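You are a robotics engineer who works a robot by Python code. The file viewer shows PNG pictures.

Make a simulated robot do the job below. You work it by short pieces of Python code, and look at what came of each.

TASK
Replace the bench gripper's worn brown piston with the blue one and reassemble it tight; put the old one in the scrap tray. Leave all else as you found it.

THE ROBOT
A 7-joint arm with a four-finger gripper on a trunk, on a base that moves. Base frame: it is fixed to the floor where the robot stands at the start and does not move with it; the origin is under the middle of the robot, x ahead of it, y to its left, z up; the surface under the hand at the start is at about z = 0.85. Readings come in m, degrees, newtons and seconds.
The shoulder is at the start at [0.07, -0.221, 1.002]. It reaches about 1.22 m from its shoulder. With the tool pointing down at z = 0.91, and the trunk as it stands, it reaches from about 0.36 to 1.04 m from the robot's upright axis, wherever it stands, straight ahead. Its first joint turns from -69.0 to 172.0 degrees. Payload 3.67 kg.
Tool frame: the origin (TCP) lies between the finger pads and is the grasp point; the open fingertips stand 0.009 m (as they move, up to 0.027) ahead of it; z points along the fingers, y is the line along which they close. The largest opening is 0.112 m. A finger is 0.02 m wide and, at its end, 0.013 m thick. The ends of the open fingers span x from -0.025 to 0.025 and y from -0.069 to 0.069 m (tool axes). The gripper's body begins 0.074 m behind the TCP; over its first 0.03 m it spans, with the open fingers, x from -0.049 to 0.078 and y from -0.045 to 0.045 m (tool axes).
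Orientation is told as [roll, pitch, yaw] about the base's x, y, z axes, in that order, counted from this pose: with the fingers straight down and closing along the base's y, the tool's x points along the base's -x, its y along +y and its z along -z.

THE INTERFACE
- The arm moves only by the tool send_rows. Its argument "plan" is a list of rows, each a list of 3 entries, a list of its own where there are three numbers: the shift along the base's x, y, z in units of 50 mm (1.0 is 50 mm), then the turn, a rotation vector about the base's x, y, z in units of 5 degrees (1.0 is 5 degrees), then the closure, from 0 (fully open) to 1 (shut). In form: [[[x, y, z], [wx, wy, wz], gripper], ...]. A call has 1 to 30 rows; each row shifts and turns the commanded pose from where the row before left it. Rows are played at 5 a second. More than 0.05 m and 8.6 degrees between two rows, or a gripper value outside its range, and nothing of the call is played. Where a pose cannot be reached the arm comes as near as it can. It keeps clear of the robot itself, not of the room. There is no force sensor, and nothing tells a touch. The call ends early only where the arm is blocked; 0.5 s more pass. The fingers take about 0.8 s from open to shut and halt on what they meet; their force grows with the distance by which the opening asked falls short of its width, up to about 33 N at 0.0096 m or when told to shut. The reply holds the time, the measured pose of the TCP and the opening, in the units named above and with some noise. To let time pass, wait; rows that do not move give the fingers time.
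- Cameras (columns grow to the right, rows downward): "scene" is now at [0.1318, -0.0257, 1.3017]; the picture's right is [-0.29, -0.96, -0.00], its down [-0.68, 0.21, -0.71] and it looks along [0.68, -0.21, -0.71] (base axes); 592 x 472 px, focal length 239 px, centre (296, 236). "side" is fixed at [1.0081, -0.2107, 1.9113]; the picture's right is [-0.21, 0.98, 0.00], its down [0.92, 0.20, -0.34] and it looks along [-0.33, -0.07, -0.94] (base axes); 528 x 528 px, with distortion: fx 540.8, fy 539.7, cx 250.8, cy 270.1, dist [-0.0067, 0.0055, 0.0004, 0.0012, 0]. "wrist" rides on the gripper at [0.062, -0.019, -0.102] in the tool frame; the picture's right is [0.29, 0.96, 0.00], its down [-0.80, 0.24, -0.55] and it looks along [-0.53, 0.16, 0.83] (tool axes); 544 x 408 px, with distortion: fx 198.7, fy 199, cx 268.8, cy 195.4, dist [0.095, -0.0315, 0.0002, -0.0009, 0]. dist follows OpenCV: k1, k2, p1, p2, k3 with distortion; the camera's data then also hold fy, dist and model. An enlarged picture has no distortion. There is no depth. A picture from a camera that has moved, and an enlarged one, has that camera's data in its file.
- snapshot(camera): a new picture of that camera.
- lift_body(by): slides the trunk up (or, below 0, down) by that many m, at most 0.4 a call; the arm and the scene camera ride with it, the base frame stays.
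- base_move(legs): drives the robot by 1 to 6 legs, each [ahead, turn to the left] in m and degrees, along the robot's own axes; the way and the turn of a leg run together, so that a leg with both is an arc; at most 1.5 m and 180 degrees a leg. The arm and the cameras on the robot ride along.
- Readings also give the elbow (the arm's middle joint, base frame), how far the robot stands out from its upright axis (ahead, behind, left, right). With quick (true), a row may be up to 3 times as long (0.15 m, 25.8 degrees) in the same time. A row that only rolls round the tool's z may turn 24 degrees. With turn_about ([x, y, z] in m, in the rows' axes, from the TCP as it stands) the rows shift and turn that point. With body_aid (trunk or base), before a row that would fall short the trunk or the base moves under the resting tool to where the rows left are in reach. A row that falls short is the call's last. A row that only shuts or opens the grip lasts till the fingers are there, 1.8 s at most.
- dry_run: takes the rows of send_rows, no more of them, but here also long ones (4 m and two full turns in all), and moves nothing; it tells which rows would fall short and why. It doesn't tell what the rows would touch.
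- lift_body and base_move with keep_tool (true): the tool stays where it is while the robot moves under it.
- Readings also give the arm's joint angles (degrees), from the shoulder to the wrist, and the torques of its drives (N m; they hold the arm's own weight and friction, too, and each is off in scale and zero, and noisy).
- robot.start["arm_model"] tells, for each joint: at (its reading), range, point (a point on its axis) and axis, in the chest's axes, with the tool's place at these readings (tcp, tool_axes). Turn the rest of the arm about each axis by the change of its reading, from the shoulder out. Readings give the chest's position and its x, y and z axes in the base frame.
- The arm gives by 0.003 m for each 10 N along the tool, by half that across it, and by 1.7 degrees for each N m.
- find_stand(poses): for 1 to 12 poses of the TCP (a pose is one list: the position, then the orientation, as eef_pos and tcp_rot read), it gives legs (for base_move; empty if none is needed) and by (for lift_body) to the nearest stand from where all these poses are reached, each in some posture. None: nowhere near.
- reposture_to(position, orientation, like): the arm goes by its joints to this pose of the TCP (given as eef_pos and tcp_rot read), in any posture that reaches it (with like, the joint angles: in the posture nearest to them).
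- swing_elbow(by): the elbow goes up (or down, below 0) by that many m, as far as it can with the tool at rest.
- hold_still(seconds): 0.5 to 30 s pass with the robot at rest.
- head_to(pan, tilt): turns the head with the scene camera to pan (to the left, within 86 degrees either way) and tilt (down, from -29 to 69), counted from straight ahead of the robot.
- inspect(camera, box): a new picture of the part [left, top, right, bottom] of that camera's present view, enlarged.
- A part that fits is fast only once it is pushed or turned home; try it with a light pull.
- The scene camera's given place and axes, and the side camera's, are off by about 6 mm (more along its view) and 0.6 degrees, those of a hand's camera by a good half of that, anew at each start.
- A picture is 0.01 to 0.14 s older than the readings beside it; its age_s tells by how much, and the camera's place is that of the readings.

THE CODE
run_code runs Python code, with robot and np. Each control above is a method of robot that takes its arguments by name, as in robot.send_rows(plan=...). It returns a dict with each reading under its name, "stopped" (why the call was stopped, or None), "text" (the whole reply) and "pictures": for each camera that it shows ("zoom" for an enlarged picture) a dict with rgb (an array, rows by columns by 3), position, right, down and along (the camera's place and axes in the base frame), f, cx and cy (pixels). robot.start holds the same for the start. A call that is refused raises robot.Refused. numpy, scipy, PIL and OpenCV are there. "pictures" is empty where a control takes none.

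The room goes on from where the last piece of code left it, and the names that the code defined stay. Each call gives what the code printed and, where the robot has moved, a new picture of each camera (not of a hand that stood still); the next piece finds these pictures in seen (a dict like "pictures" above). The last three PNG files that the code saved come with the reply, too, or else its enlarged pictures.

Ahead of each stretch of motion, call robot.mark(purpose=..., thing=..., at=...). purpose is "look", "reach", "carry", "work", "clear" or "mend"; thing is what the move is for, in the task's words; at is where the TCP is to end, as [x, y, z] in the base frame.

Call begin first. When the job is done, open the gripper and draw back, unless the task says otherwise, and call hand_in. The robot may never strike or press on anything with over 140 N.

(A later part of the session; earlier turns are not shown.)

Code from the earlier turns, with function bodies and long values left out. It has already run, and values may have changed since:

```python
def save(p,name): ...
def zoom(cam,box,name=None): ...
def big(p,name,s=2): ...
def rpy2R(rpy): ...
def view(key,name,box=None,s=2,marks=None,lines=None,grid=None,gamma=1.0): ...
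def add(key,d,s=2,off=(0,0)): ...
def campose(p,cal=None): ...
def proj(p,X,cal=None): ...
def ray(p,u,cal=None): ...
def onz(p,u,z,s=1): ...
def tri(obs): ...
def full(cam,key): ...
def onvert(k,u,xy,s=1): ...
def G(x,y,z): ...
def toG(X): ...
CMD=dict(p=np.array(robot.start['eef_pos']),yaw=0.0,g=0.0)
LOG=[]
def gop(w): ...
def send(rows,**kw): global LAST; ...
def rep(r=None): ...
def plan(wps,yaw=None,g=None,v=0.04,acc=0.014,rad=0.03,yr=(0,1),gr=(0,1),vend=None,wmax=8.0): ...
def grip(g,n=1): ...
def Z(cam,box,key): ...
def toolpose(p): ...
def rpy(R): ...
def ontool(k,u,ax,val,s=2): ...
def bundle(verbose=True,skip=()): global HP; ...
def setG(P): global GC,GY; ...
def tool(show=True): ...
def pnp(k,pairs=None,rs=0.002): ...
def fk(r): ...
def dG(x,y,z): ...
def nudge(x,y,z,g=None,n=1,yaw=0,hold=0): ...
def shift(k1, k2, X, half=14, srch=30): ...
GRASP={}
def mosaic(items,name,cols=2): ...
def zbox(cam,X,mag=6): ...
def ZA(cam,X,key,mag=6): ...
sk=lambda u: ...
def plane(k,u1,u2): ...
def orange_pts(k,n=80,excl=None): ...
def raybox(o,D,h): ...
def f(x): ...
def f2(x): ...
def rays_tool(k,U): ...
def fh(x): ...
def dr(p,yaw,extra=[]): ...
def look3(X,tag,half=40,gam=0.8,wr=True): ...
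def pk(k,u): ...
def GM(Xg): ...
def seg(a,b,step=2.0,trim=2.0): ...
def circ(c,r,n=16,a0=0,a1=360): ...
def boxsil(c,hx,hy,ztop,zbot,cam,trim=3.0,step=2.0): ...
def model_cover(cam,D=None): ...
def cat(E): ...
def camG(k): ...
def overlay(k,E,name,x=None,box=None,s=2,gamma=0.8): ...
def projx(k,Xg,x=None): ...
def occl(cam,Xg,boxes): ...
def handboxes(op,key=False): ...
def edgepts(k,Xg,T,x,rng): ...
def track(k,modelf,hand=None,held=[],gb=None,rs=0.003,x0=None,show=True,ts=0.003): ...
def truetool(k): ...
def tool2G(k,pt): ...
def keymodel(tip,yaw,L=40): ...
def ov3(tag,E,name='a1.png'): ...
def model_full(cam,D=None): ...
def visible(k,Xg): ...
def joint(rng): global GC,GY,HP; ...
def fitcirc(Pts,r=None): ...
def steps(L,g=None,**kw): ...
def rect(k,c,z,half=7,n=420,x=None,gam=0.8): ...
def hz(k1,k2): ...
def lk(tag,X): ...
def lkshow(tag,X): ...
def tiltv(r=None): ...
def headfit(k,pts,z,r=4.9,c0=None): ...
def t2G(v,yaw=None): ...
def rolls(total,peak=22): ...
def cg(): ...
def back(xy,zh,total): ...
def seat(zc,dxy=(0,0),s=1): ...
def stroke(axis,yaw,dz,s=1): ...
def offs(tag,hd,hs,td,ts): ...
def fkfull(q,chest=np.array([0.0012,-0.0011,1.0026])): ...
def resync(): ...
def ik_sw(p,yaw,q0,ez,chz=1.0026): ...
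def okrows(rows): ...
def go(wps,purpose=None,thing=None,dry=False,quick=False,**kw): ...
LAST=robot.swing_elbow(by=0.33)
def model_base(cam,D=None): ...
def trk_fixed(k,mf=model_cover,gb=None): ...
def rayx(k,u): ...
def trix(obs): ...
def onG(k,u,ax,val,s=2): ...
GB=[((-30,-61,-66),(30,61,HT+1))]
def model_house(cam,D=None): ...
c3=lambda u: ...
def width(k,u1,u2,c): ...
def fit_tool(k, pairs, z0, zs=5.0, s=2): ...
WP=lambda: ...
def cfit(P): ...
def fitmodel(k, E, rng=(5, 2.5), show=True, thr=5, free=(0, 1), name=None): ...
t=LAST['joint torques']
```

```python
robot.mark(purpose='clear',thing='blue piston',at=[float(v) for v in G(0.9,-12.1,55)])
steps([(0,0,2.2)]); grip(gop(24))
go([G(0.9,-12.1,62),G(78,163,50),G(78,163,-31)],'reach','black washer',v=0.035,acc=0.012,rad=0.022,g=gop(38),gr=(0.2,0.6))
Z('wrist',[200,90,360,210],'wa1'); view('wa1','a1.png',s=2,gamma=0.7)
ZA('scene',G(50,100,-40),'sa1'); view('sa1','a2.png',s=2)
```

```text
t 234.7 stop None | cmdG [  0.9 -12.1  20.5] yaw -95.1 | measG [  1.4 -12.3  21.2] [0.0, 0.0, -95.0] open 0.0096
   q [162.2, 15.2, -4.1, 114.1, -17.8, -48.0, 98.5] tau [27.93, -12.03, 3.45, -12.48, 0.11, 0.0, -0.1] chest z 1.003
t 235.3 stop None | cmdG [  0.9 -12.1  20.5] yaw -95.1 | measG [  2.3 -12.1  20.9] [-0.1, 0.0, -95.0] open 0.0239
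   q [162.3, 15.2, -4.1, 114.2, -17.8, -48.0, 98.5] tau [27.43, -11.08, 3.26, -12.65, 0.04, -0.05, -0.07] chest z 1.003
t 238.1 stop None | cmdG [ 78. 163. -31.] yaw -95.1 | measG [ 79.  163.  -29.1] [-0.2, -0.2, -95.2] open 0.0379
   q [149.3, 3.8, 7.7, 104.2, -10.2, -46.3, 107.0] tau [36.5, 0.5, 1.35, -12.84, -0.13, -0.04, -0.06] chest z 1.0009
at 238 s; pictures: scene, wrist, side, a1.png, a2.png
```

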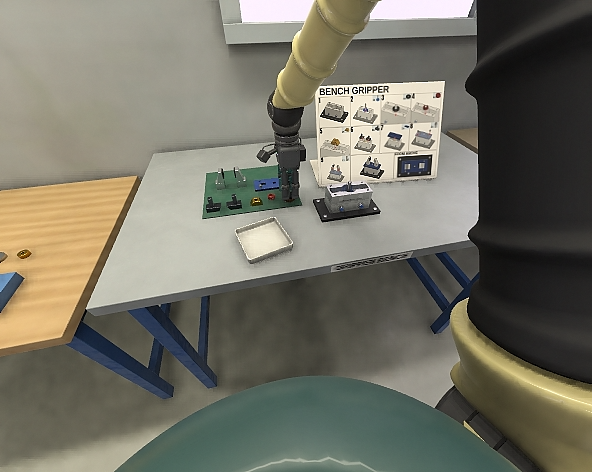

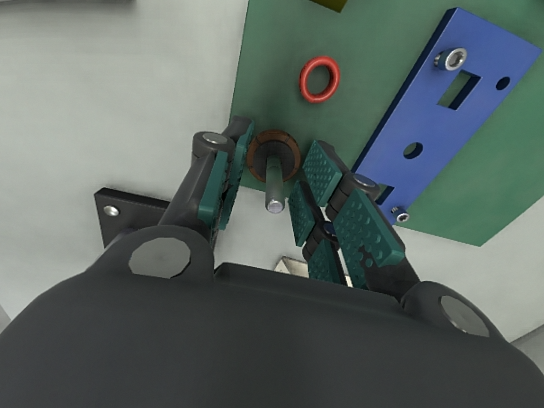

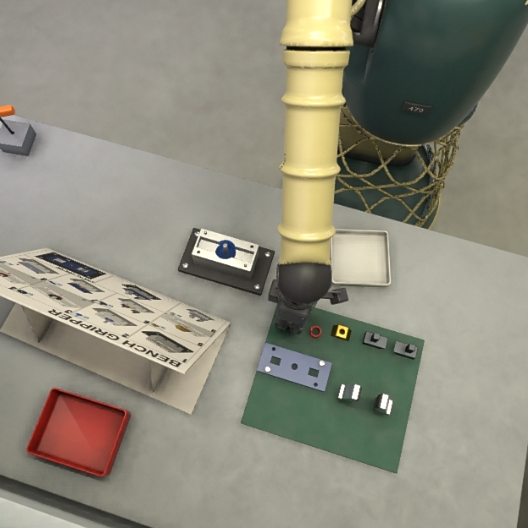

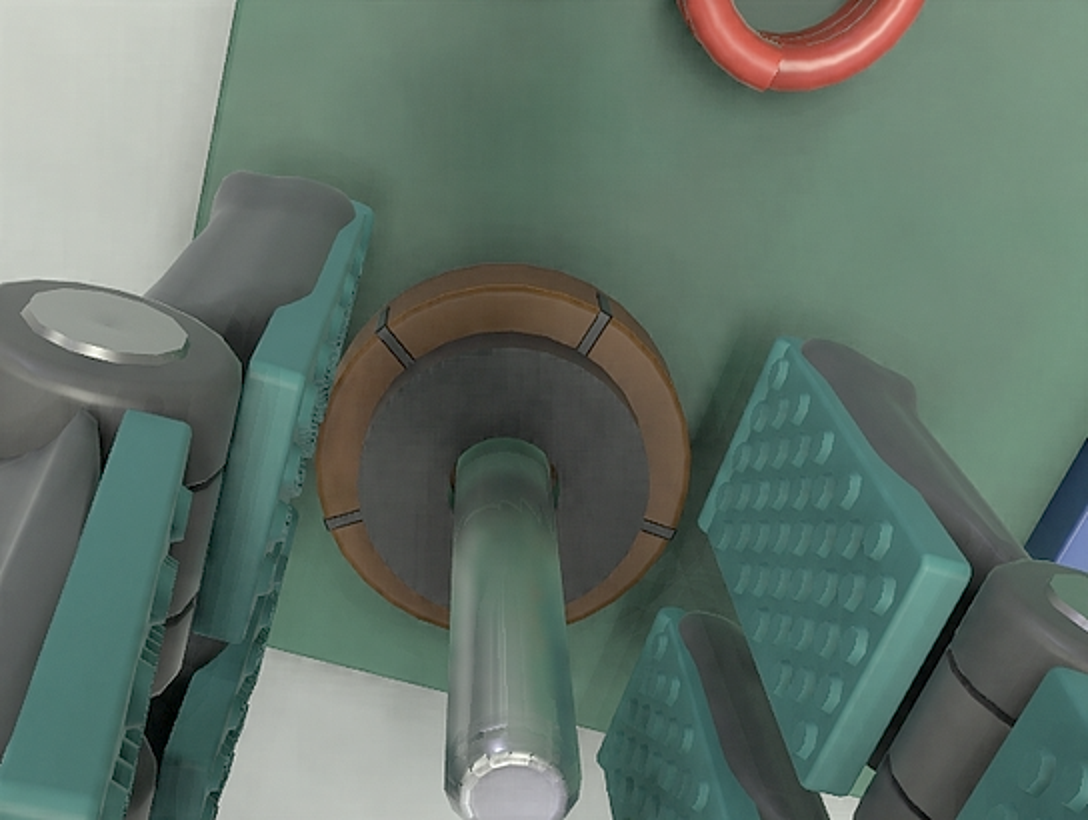

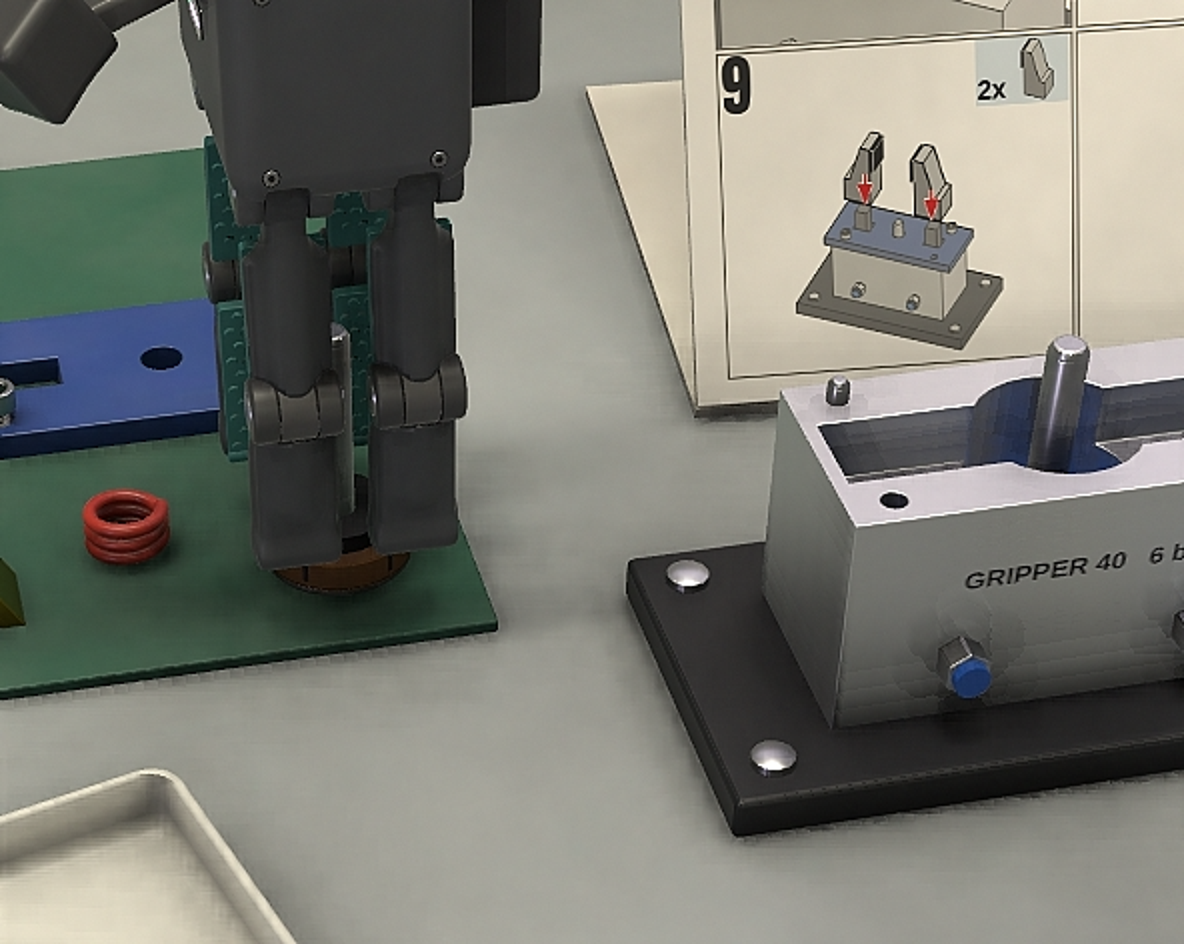

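```python
Z('wrist',[260,40,380,130],'wa1b'); view('wa1b','a1.png',s=2,gamma=0.8)
ZA('side',G(90,216,-70),'da1'); view('da1','a2.png',s=2)
ZA('scene',G(90,216,-70),'sa1b'); view('sa1b','a3.png',s=2)
print(LAST['text'])
for c,r in LOG[-3:]: print(r['t'],r['stopped'],r['text'][:200])
```

```text
t: 238.1
eef_pos: [0.7295, -0.1817, 0.9007]
tcp_rot: [-0.2, -0.2, -95.2]
opening: 0.0379
joint angles: [149.3, 3.8, 7.7, 104.2, -10.2, -46.3, 107.0]
joint torques: [36.5, 0.5, 1.35, -12.84, -0.13, -0.04, -0.06]
elbow: [0.3664, -0.2499, 1.4316]
joints allow a turn about the tool's z of: [80.0, -320.0]
trunk travel left (down, up): [-0.45, 0.39]
robot x, y, heading: [0.0017, -0.0013, 0.2]
stands out: [0.794, 0.28, 0.3, 0.317]
chest position: [0.0003, 0.0005, 1.0009]
chest axes: [[1.0, 0.0001, -0.0002], [-0.0001, 1.0, 0.0002], [0.0002, -0.0002, 1.0]]
head pan, tilt: [-17.1, 45.0]
234.7 None t: 234.7
eef_pos: [0.6367, -0.3495, 0.951]
tcp_rot: [0.0, 0.0, -95.0]
opening: 0.0096
joint angles: [162.2, 15.2, -4.1, 114.1, -17.8, -48.0, 98.5]
joint torques: [27.93, -12.03, 3.45, -12.48, 0.11, 0.
235.3 None t: 235.3
eef_pos: [0.6376, -0.3494, 0.9507]
tcp_rot: [-0.1, 0.0, -95.0]
opening: 0.0239
joint angles: [162.3, 15.2, -4.1, 114.2, -17.8, -48.0, 98.5]
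joint torques: [27.43, -11.08, 3.26, -12.65, 0.04, 
238.1 None t: 238.1
eef_pos: [0.7295, -0.1817, 0.9007]
tcp_rot: [-0.2, -0.2, -95.2]
opening: 0.0379
joint angles: [149.3, 3.8, 7.7, 104.2, -10.2, -46.3, 107.0]
joint torques: [36.5, 0.5, 1.35, -12.84, -0.13, -0.
at 238 s; pictures: a1.png, a2.png, a3.png
```

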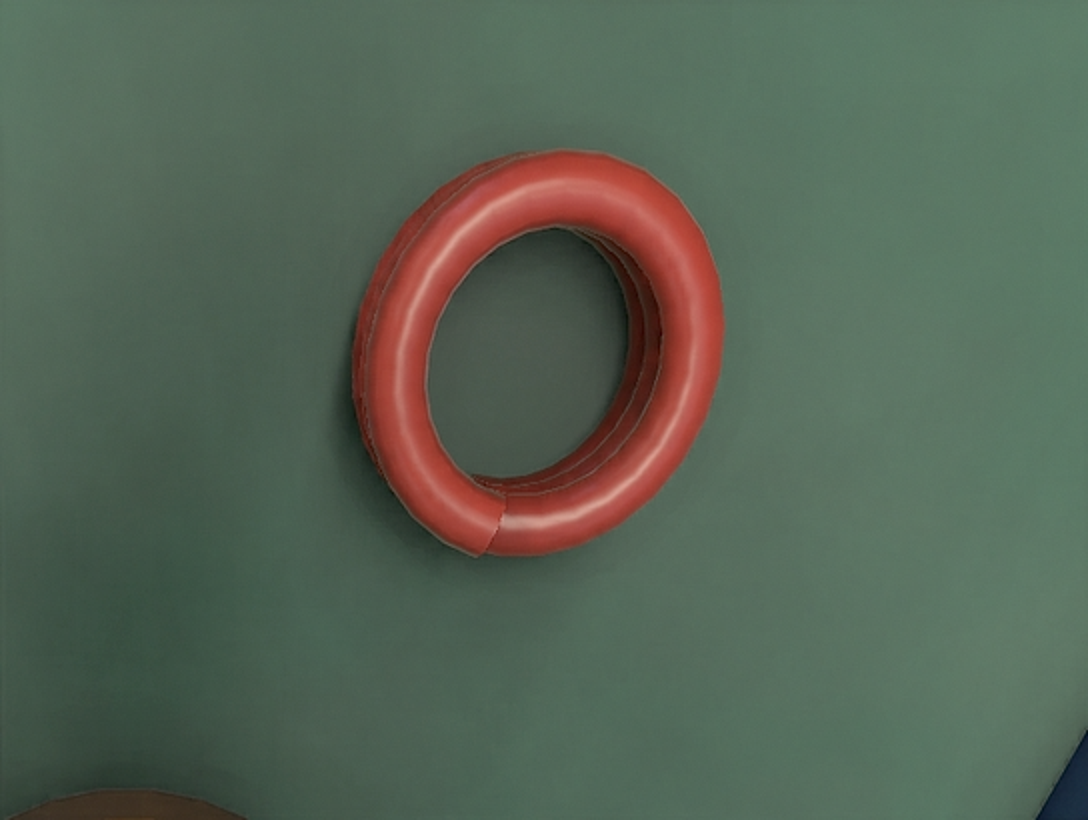

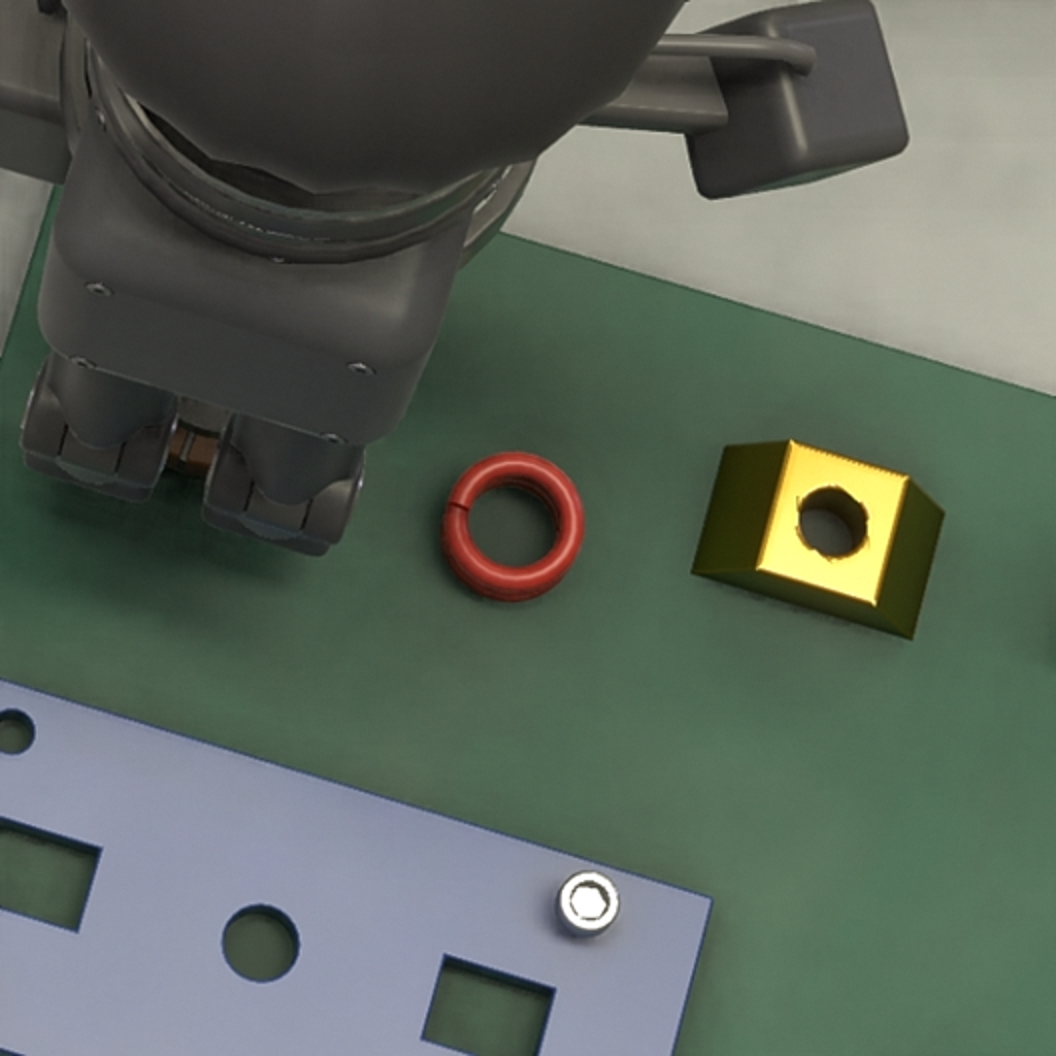

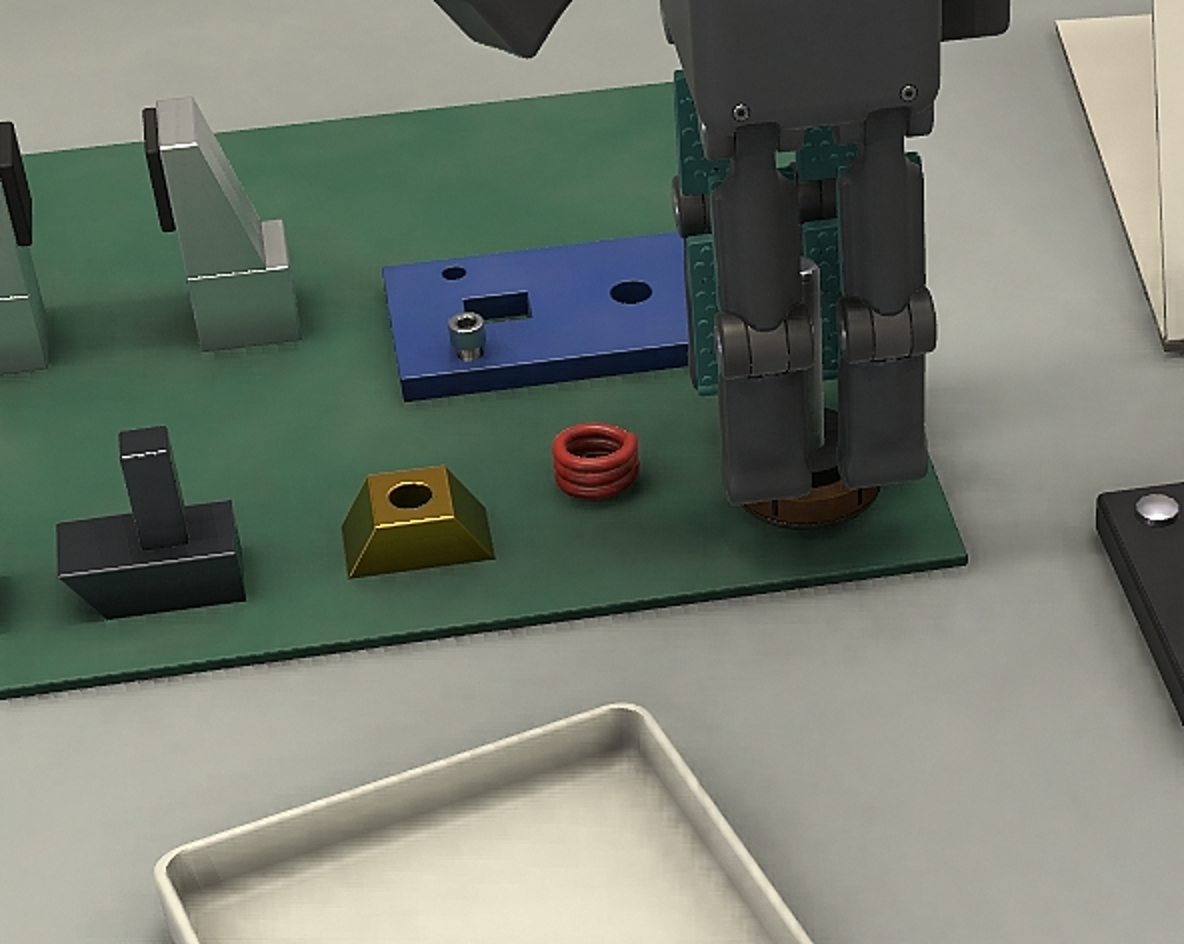

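```python
wp=[(361,480),(375,415),(420,368),(505,346),(590,368),(635,415),(650,480),(638,535),(600,582),(570,600),(445,600),(400,570),(370,525)]
dp=[(317,465),(330,390),(380,325),(440,293),(505,283),(570,293),(615,313),(670,380),(689,455),(678,525),(635,585),(575,620),(445,626),(385,597),(335,535)]
for z in (27,29,31):
    print(z,cfit(np.array([ontool('wa1',u,2,z) for u in wp]))[:2], z+5, cfit(np.array([ontool('wa1',u,2,z+5) for u in dp]))[:2], 'rodtop',ontool('wa1',(515,795),2,z+5-56.5))
tool()
```

```text
27 (array([ 3.0236, -0.207 ]), np.float64(14.569237532819676)) 32 (array([ 2.423 , -0.1832]), np.float64(19.444000463663567)) rodtop [  2.7264  -0.6731 -24.5   ]
29 (array([2.1894, 0.1042]), np.float64(14.79779141401364)) 34 (array([1.6112, 0.1167]), np.float64(19.73751559816037)) rodtop [  1.319   -0.1632 -22.5   ]
31 (array([1.3552, 0.4155]), np.float64(15.026345295207594)) 36 (array([0.7994, 0.4165]), np.float64(20.031030732657175)) rodtop [ -0.0884   0.3467 -20.5   ]
   tool G [ 78.86 161.89 -29.57] rpy [ -0.32  -0.14 -95.23]  minus cmd [ 0.86 -1.11  1.43]
at 238 s; pictures: none, as the robot has not moved
```

```python
steps([(0,0.8,-3),(0,0.7,-2.5),(0,0,0)],g=gop(35))
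Z('wrist',[200,90,360,210],'wa2'); view('wa2','a1.png',s=2,gamma=0.7)
ZA('scene',G(78,163,-50),'sa2'); view('sa2','a2.png',box=[200,150,400,300],s=5,gamma=0.7); tool()
```

```text
t 238.9 stop None | cmdG [ 78.  164.5 -36.5] yaw -95.1 | measG [ 80.2 163.6 -34.9] [-0.3, -0.2, -95.3] open 0.035
   q [148.8, 3.6, 7.7, 104.3, -10.1, -45.8, 107.0] tau [37.16, -0.07, 1.63, -12.53, 0.0, -0.04, -0.03] chest z 1.0009
   tool G [ 78.51 162.53 -36.12] rpy [ -0.33  -0.1  -95.23]  minus cmd [ 0.51 -1.97  0.38]
at 239 s; pictures: scene, wrist, side, a1.png, a2.png
```

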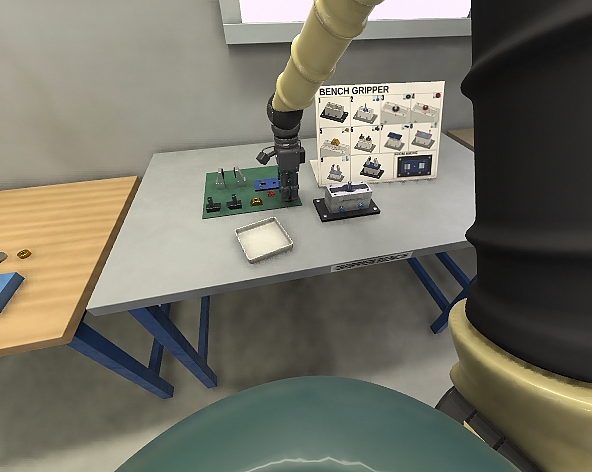

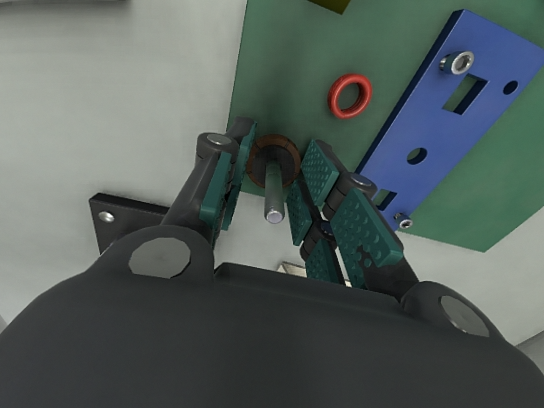

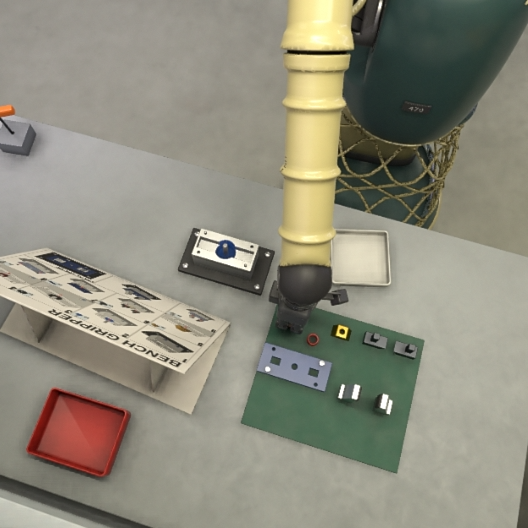

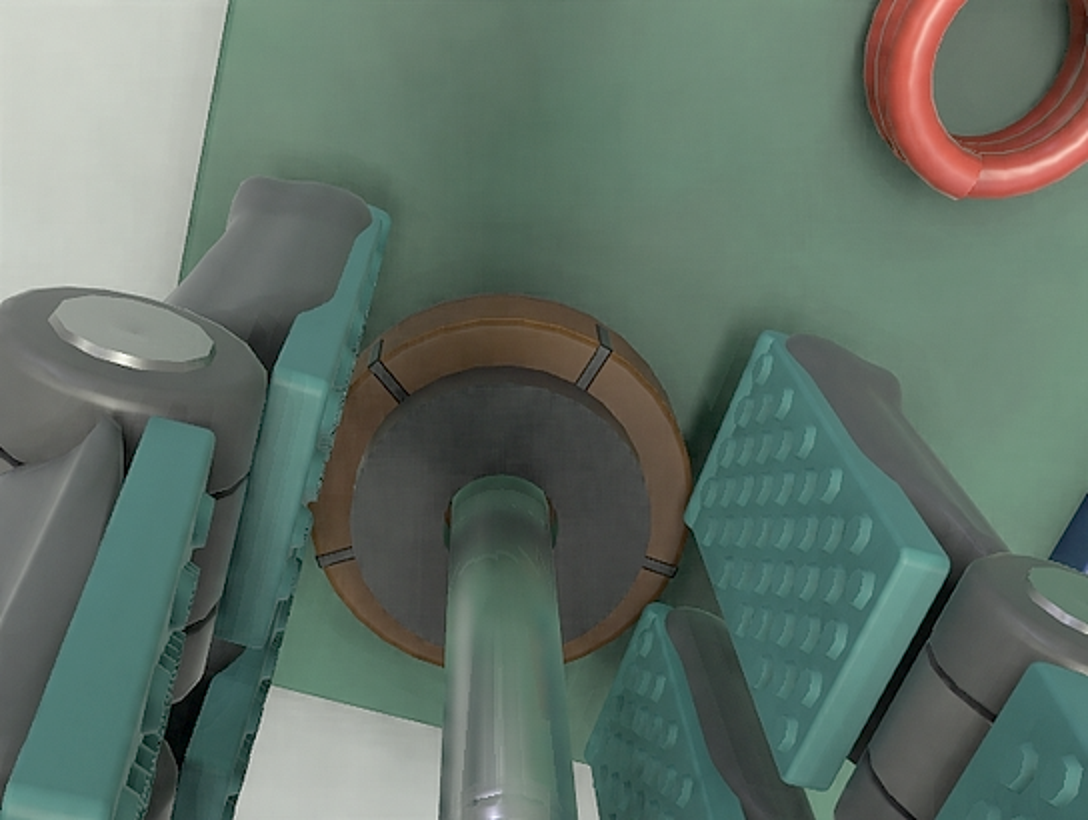

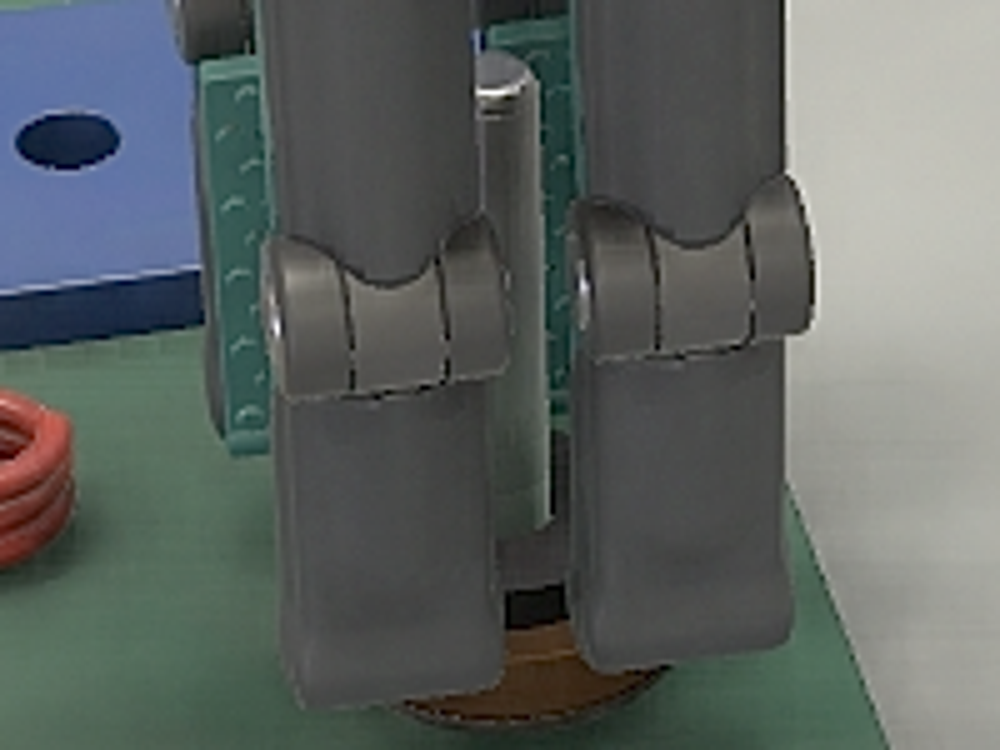

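```python
wp=[(351,518),(368,448),(410,403),(505,381),(585,398),(632,445),(651,518),(640,572),(600,622),(566,642),(441,640),(395,610),(362,565)]
dp=[(314,530),(372,362),(440,329),(505,318),(570,326),(612,346),(668,410),(690,480),(678,565),(635,625),(570,661),(441,664),(385,640),(335,585)]
for z in (23,24):
    print(z,cfit(np.array([ontool('wa2',u,2,z) for u in wp]))[:2], z+5, cfit(np.array([ontool('wa2',u,2,z+5) for u in dp]))[:2])
steps([(0,0,-0.3)],g=gop(35))
grip(gop(21))
Z('wrist',[200,60,400,210],'wa3'); view('wa3','a1.png',s=2,gamma=0.7)
ZA('side',G(90,216,-70),'da3'); view('da3','a2.png',s=2)
```

```text
23 (array([0.7887, 0.0267]), np.float64(14.902907922666094)) 28 (array([0.0621, 0.2413]), np.float64(19.656540965245473))
24 (array([0.34  , 0.1892]), np.float64(15.023588411798857)) 29 (array([-0.3748,  0.3992]), np.float64(19.809521327562287))
t 239.1 stop None | cmdG [ 78.  164.5 -36.8] yaw -95.1 | measG [ 79.5 163.6 -34.7] [-0.2, -0.2, -95.3] open 0.035
   q [148.8, 3.6, 7.7, 104.3, -10.1, -45.8, 107.0] tau [36.71, 0.14, 1.6, -12.0, -0.06, 0.04, 0.0] chest z 1.0009
t 239.7 stop None | cmdG [ 78.  164.5 -36.8] yaw -95.1 | measG [ 78.5 163.8 -35.2] [-0.2, -0.2, -95.3] open 0.0282
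   q [148.9, 3.6, 7.7, 104.4, -10.1, -45.7, 107.0] tau [36.41, 0.43, 1.76, -12.31, -0.03, -0.03, -0.06] chest z 1.0009
at 240 s; pictures: scene, wrist, side, a1.png, a2.png
```

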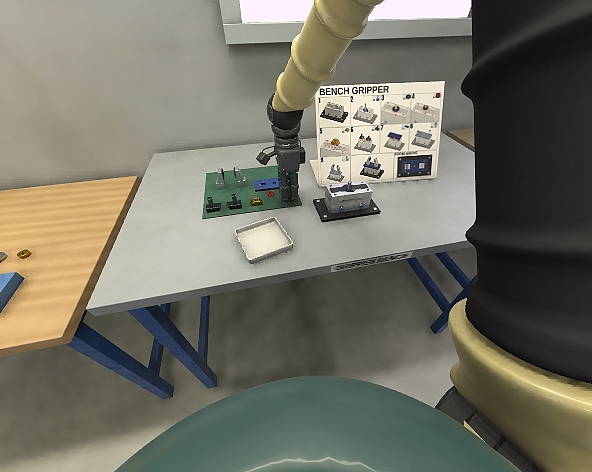

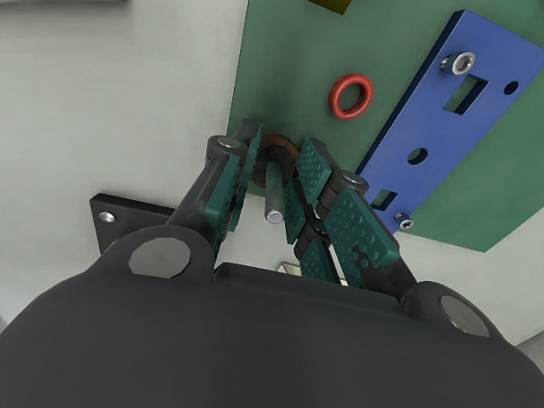

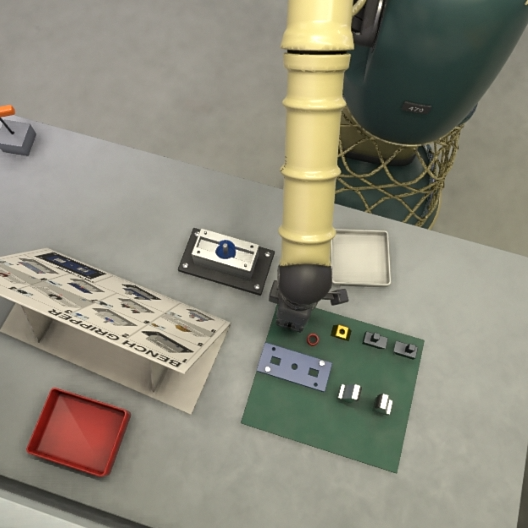

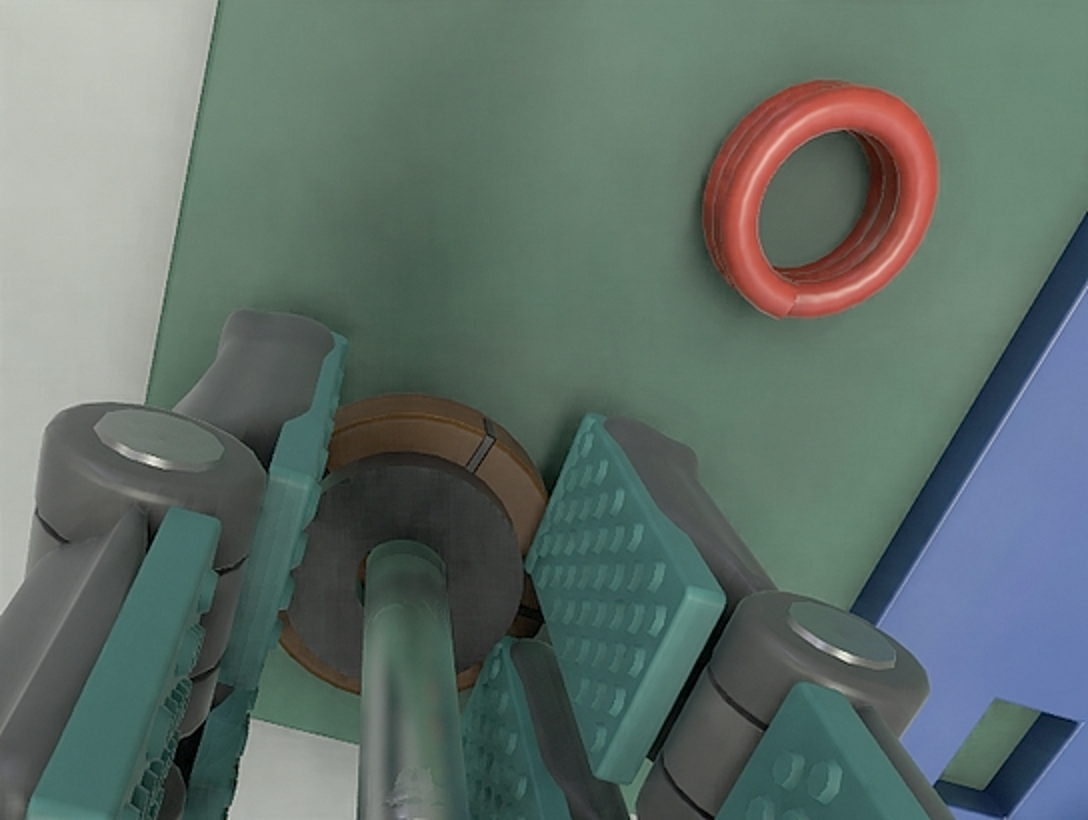

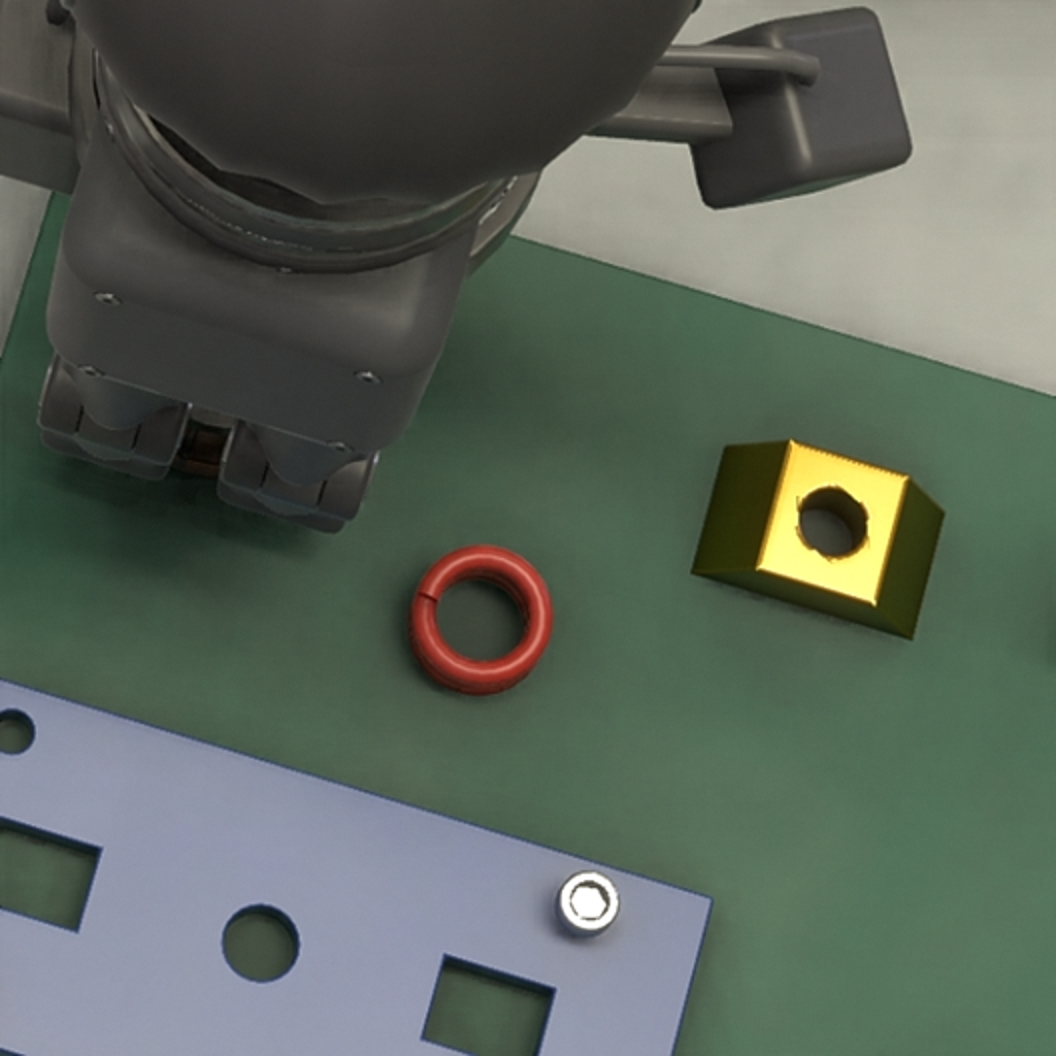

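```python
GRASP['washer']=CMD['p'].copy()
robot.mark(purpose='carry',thing='black washer',at=[float(v) for v in G(0.5,2.3,46)])
steps([(0,0,2),(0,0,4),(0,0,7),(0,0,9),(0,0,10),(0,0,10),(0,0,10),(0,0,8),(0,0,6)])
Z('wrist',[200,60,400,210],'wa4'); view('wa4','a1.png',s=2,gamma=0.7)
ZA('scene',G(78,163,-30),'sa4'); view('sa4','a2.png',s=2)
```

```text
t 241.8 stop None | cmdG [ 78.  164.5  29.2] yaw -95.1 | measG [ 78.4 164.   30.7] [-0.2, -0.2, -95.3] open 0.0282
   q [153.2, 4.1, 8.3, 102.2, -9.6, -52.3, 106.7] tau [33.91, 0.11, 1.43, -13.59, 0.0, 0.01, -0.02] chest z 1.0014
at 242 s; pictures: scene, wrist, side, a1.png, a2.png
```

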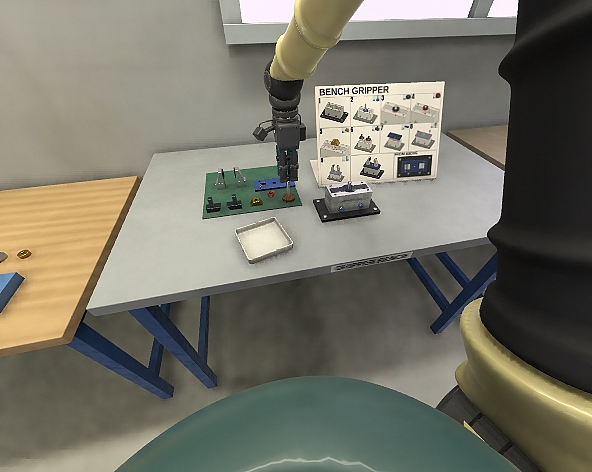

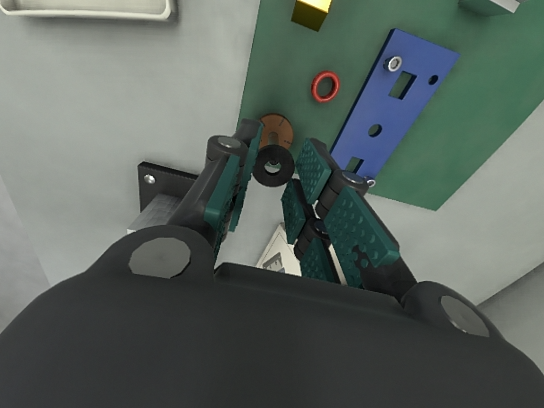

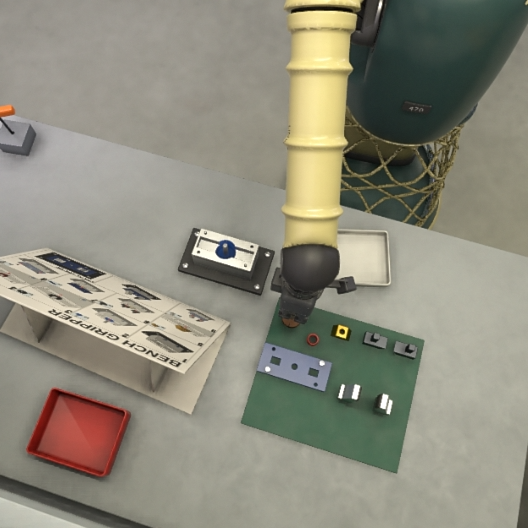

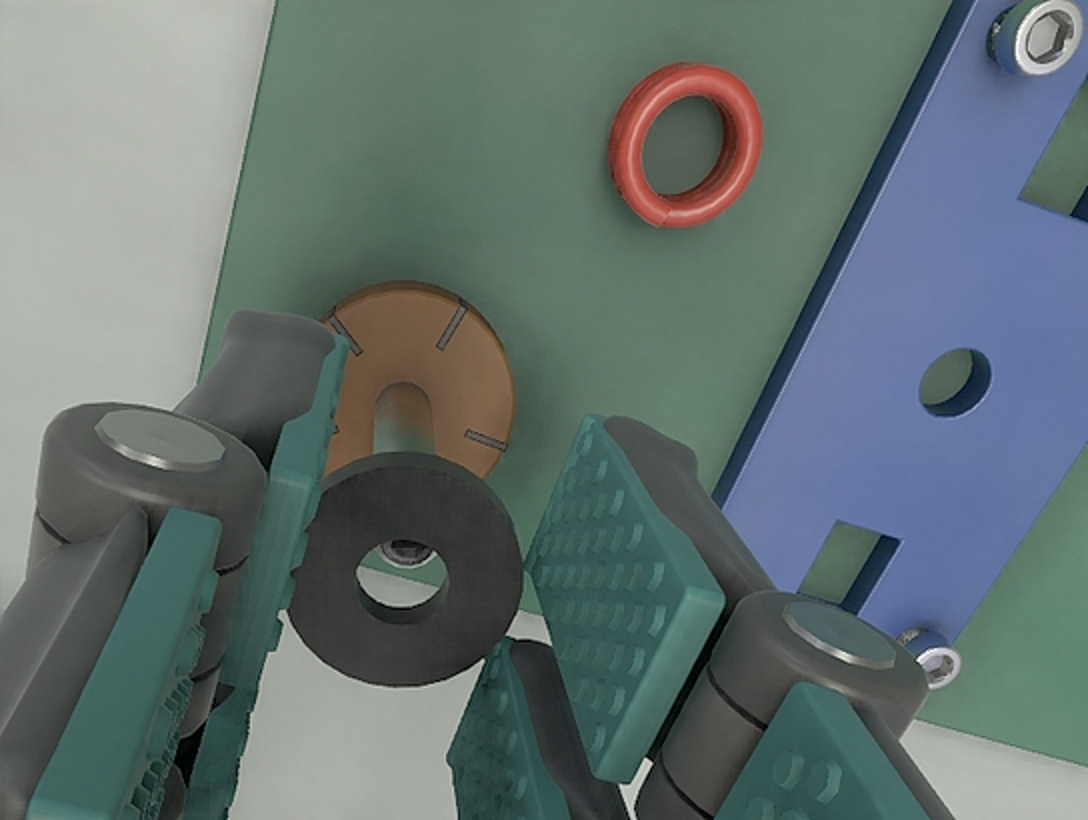

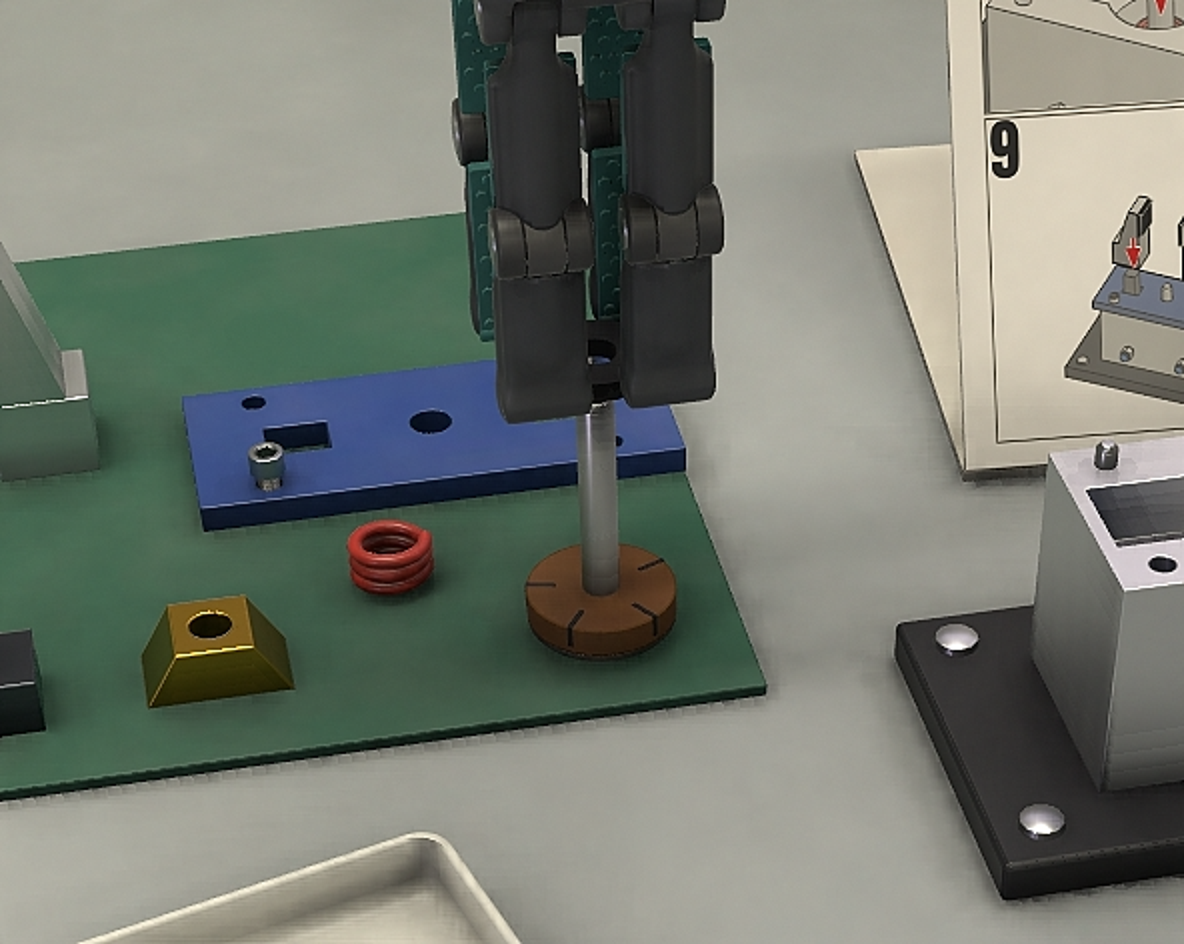

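```python
go([G(60,125,58),G(0.3,1.8,58),G(0.3,1.8,45)],'carry','black washer',v=0.03,acc=0.010,rad=0.015)
Z('wrist',[170,20,390,195],'wa5'); view('wa5','a1.png',s=2,gamma=0.7)
x=track('wa5',model_house,handboxes(28),gb=GB,held=[((-16,-16,22),(16,16,29))])
Z('wrist',[230,130,320,198],'wa5z'); view('wa5z','a2.png',s=2,gamma=0.7)
ZA('scene',G(0,0,0),'sa5'); view('sa5','a3.png',s=2)
```

```text
t 244.3 stop None | cmdG [ 0.3  1.8 45. ] yaw -95.1 | measG [-0.1  2.  44.9] [-0.3, -0.2, -95.3] open 0.0282
   q [163.7, 14.4, -2.8, 113.4, -17.1, -50.8, 99.3] tau [27.71, -10.37, 3.65, -13.17, -0.11, 0.03, -0.08] chest z 1.001
wa5 tool G [-0.35 -0.73 43.76] rpy [ -0.28  -0.06 -95.2 ] -cmd [-0.65 -2.53 -1.24] n 176 / 186 med res 0.22
at 244 s; pictures: scene, wrist, side, a1.png, a2.png, a3.png
```

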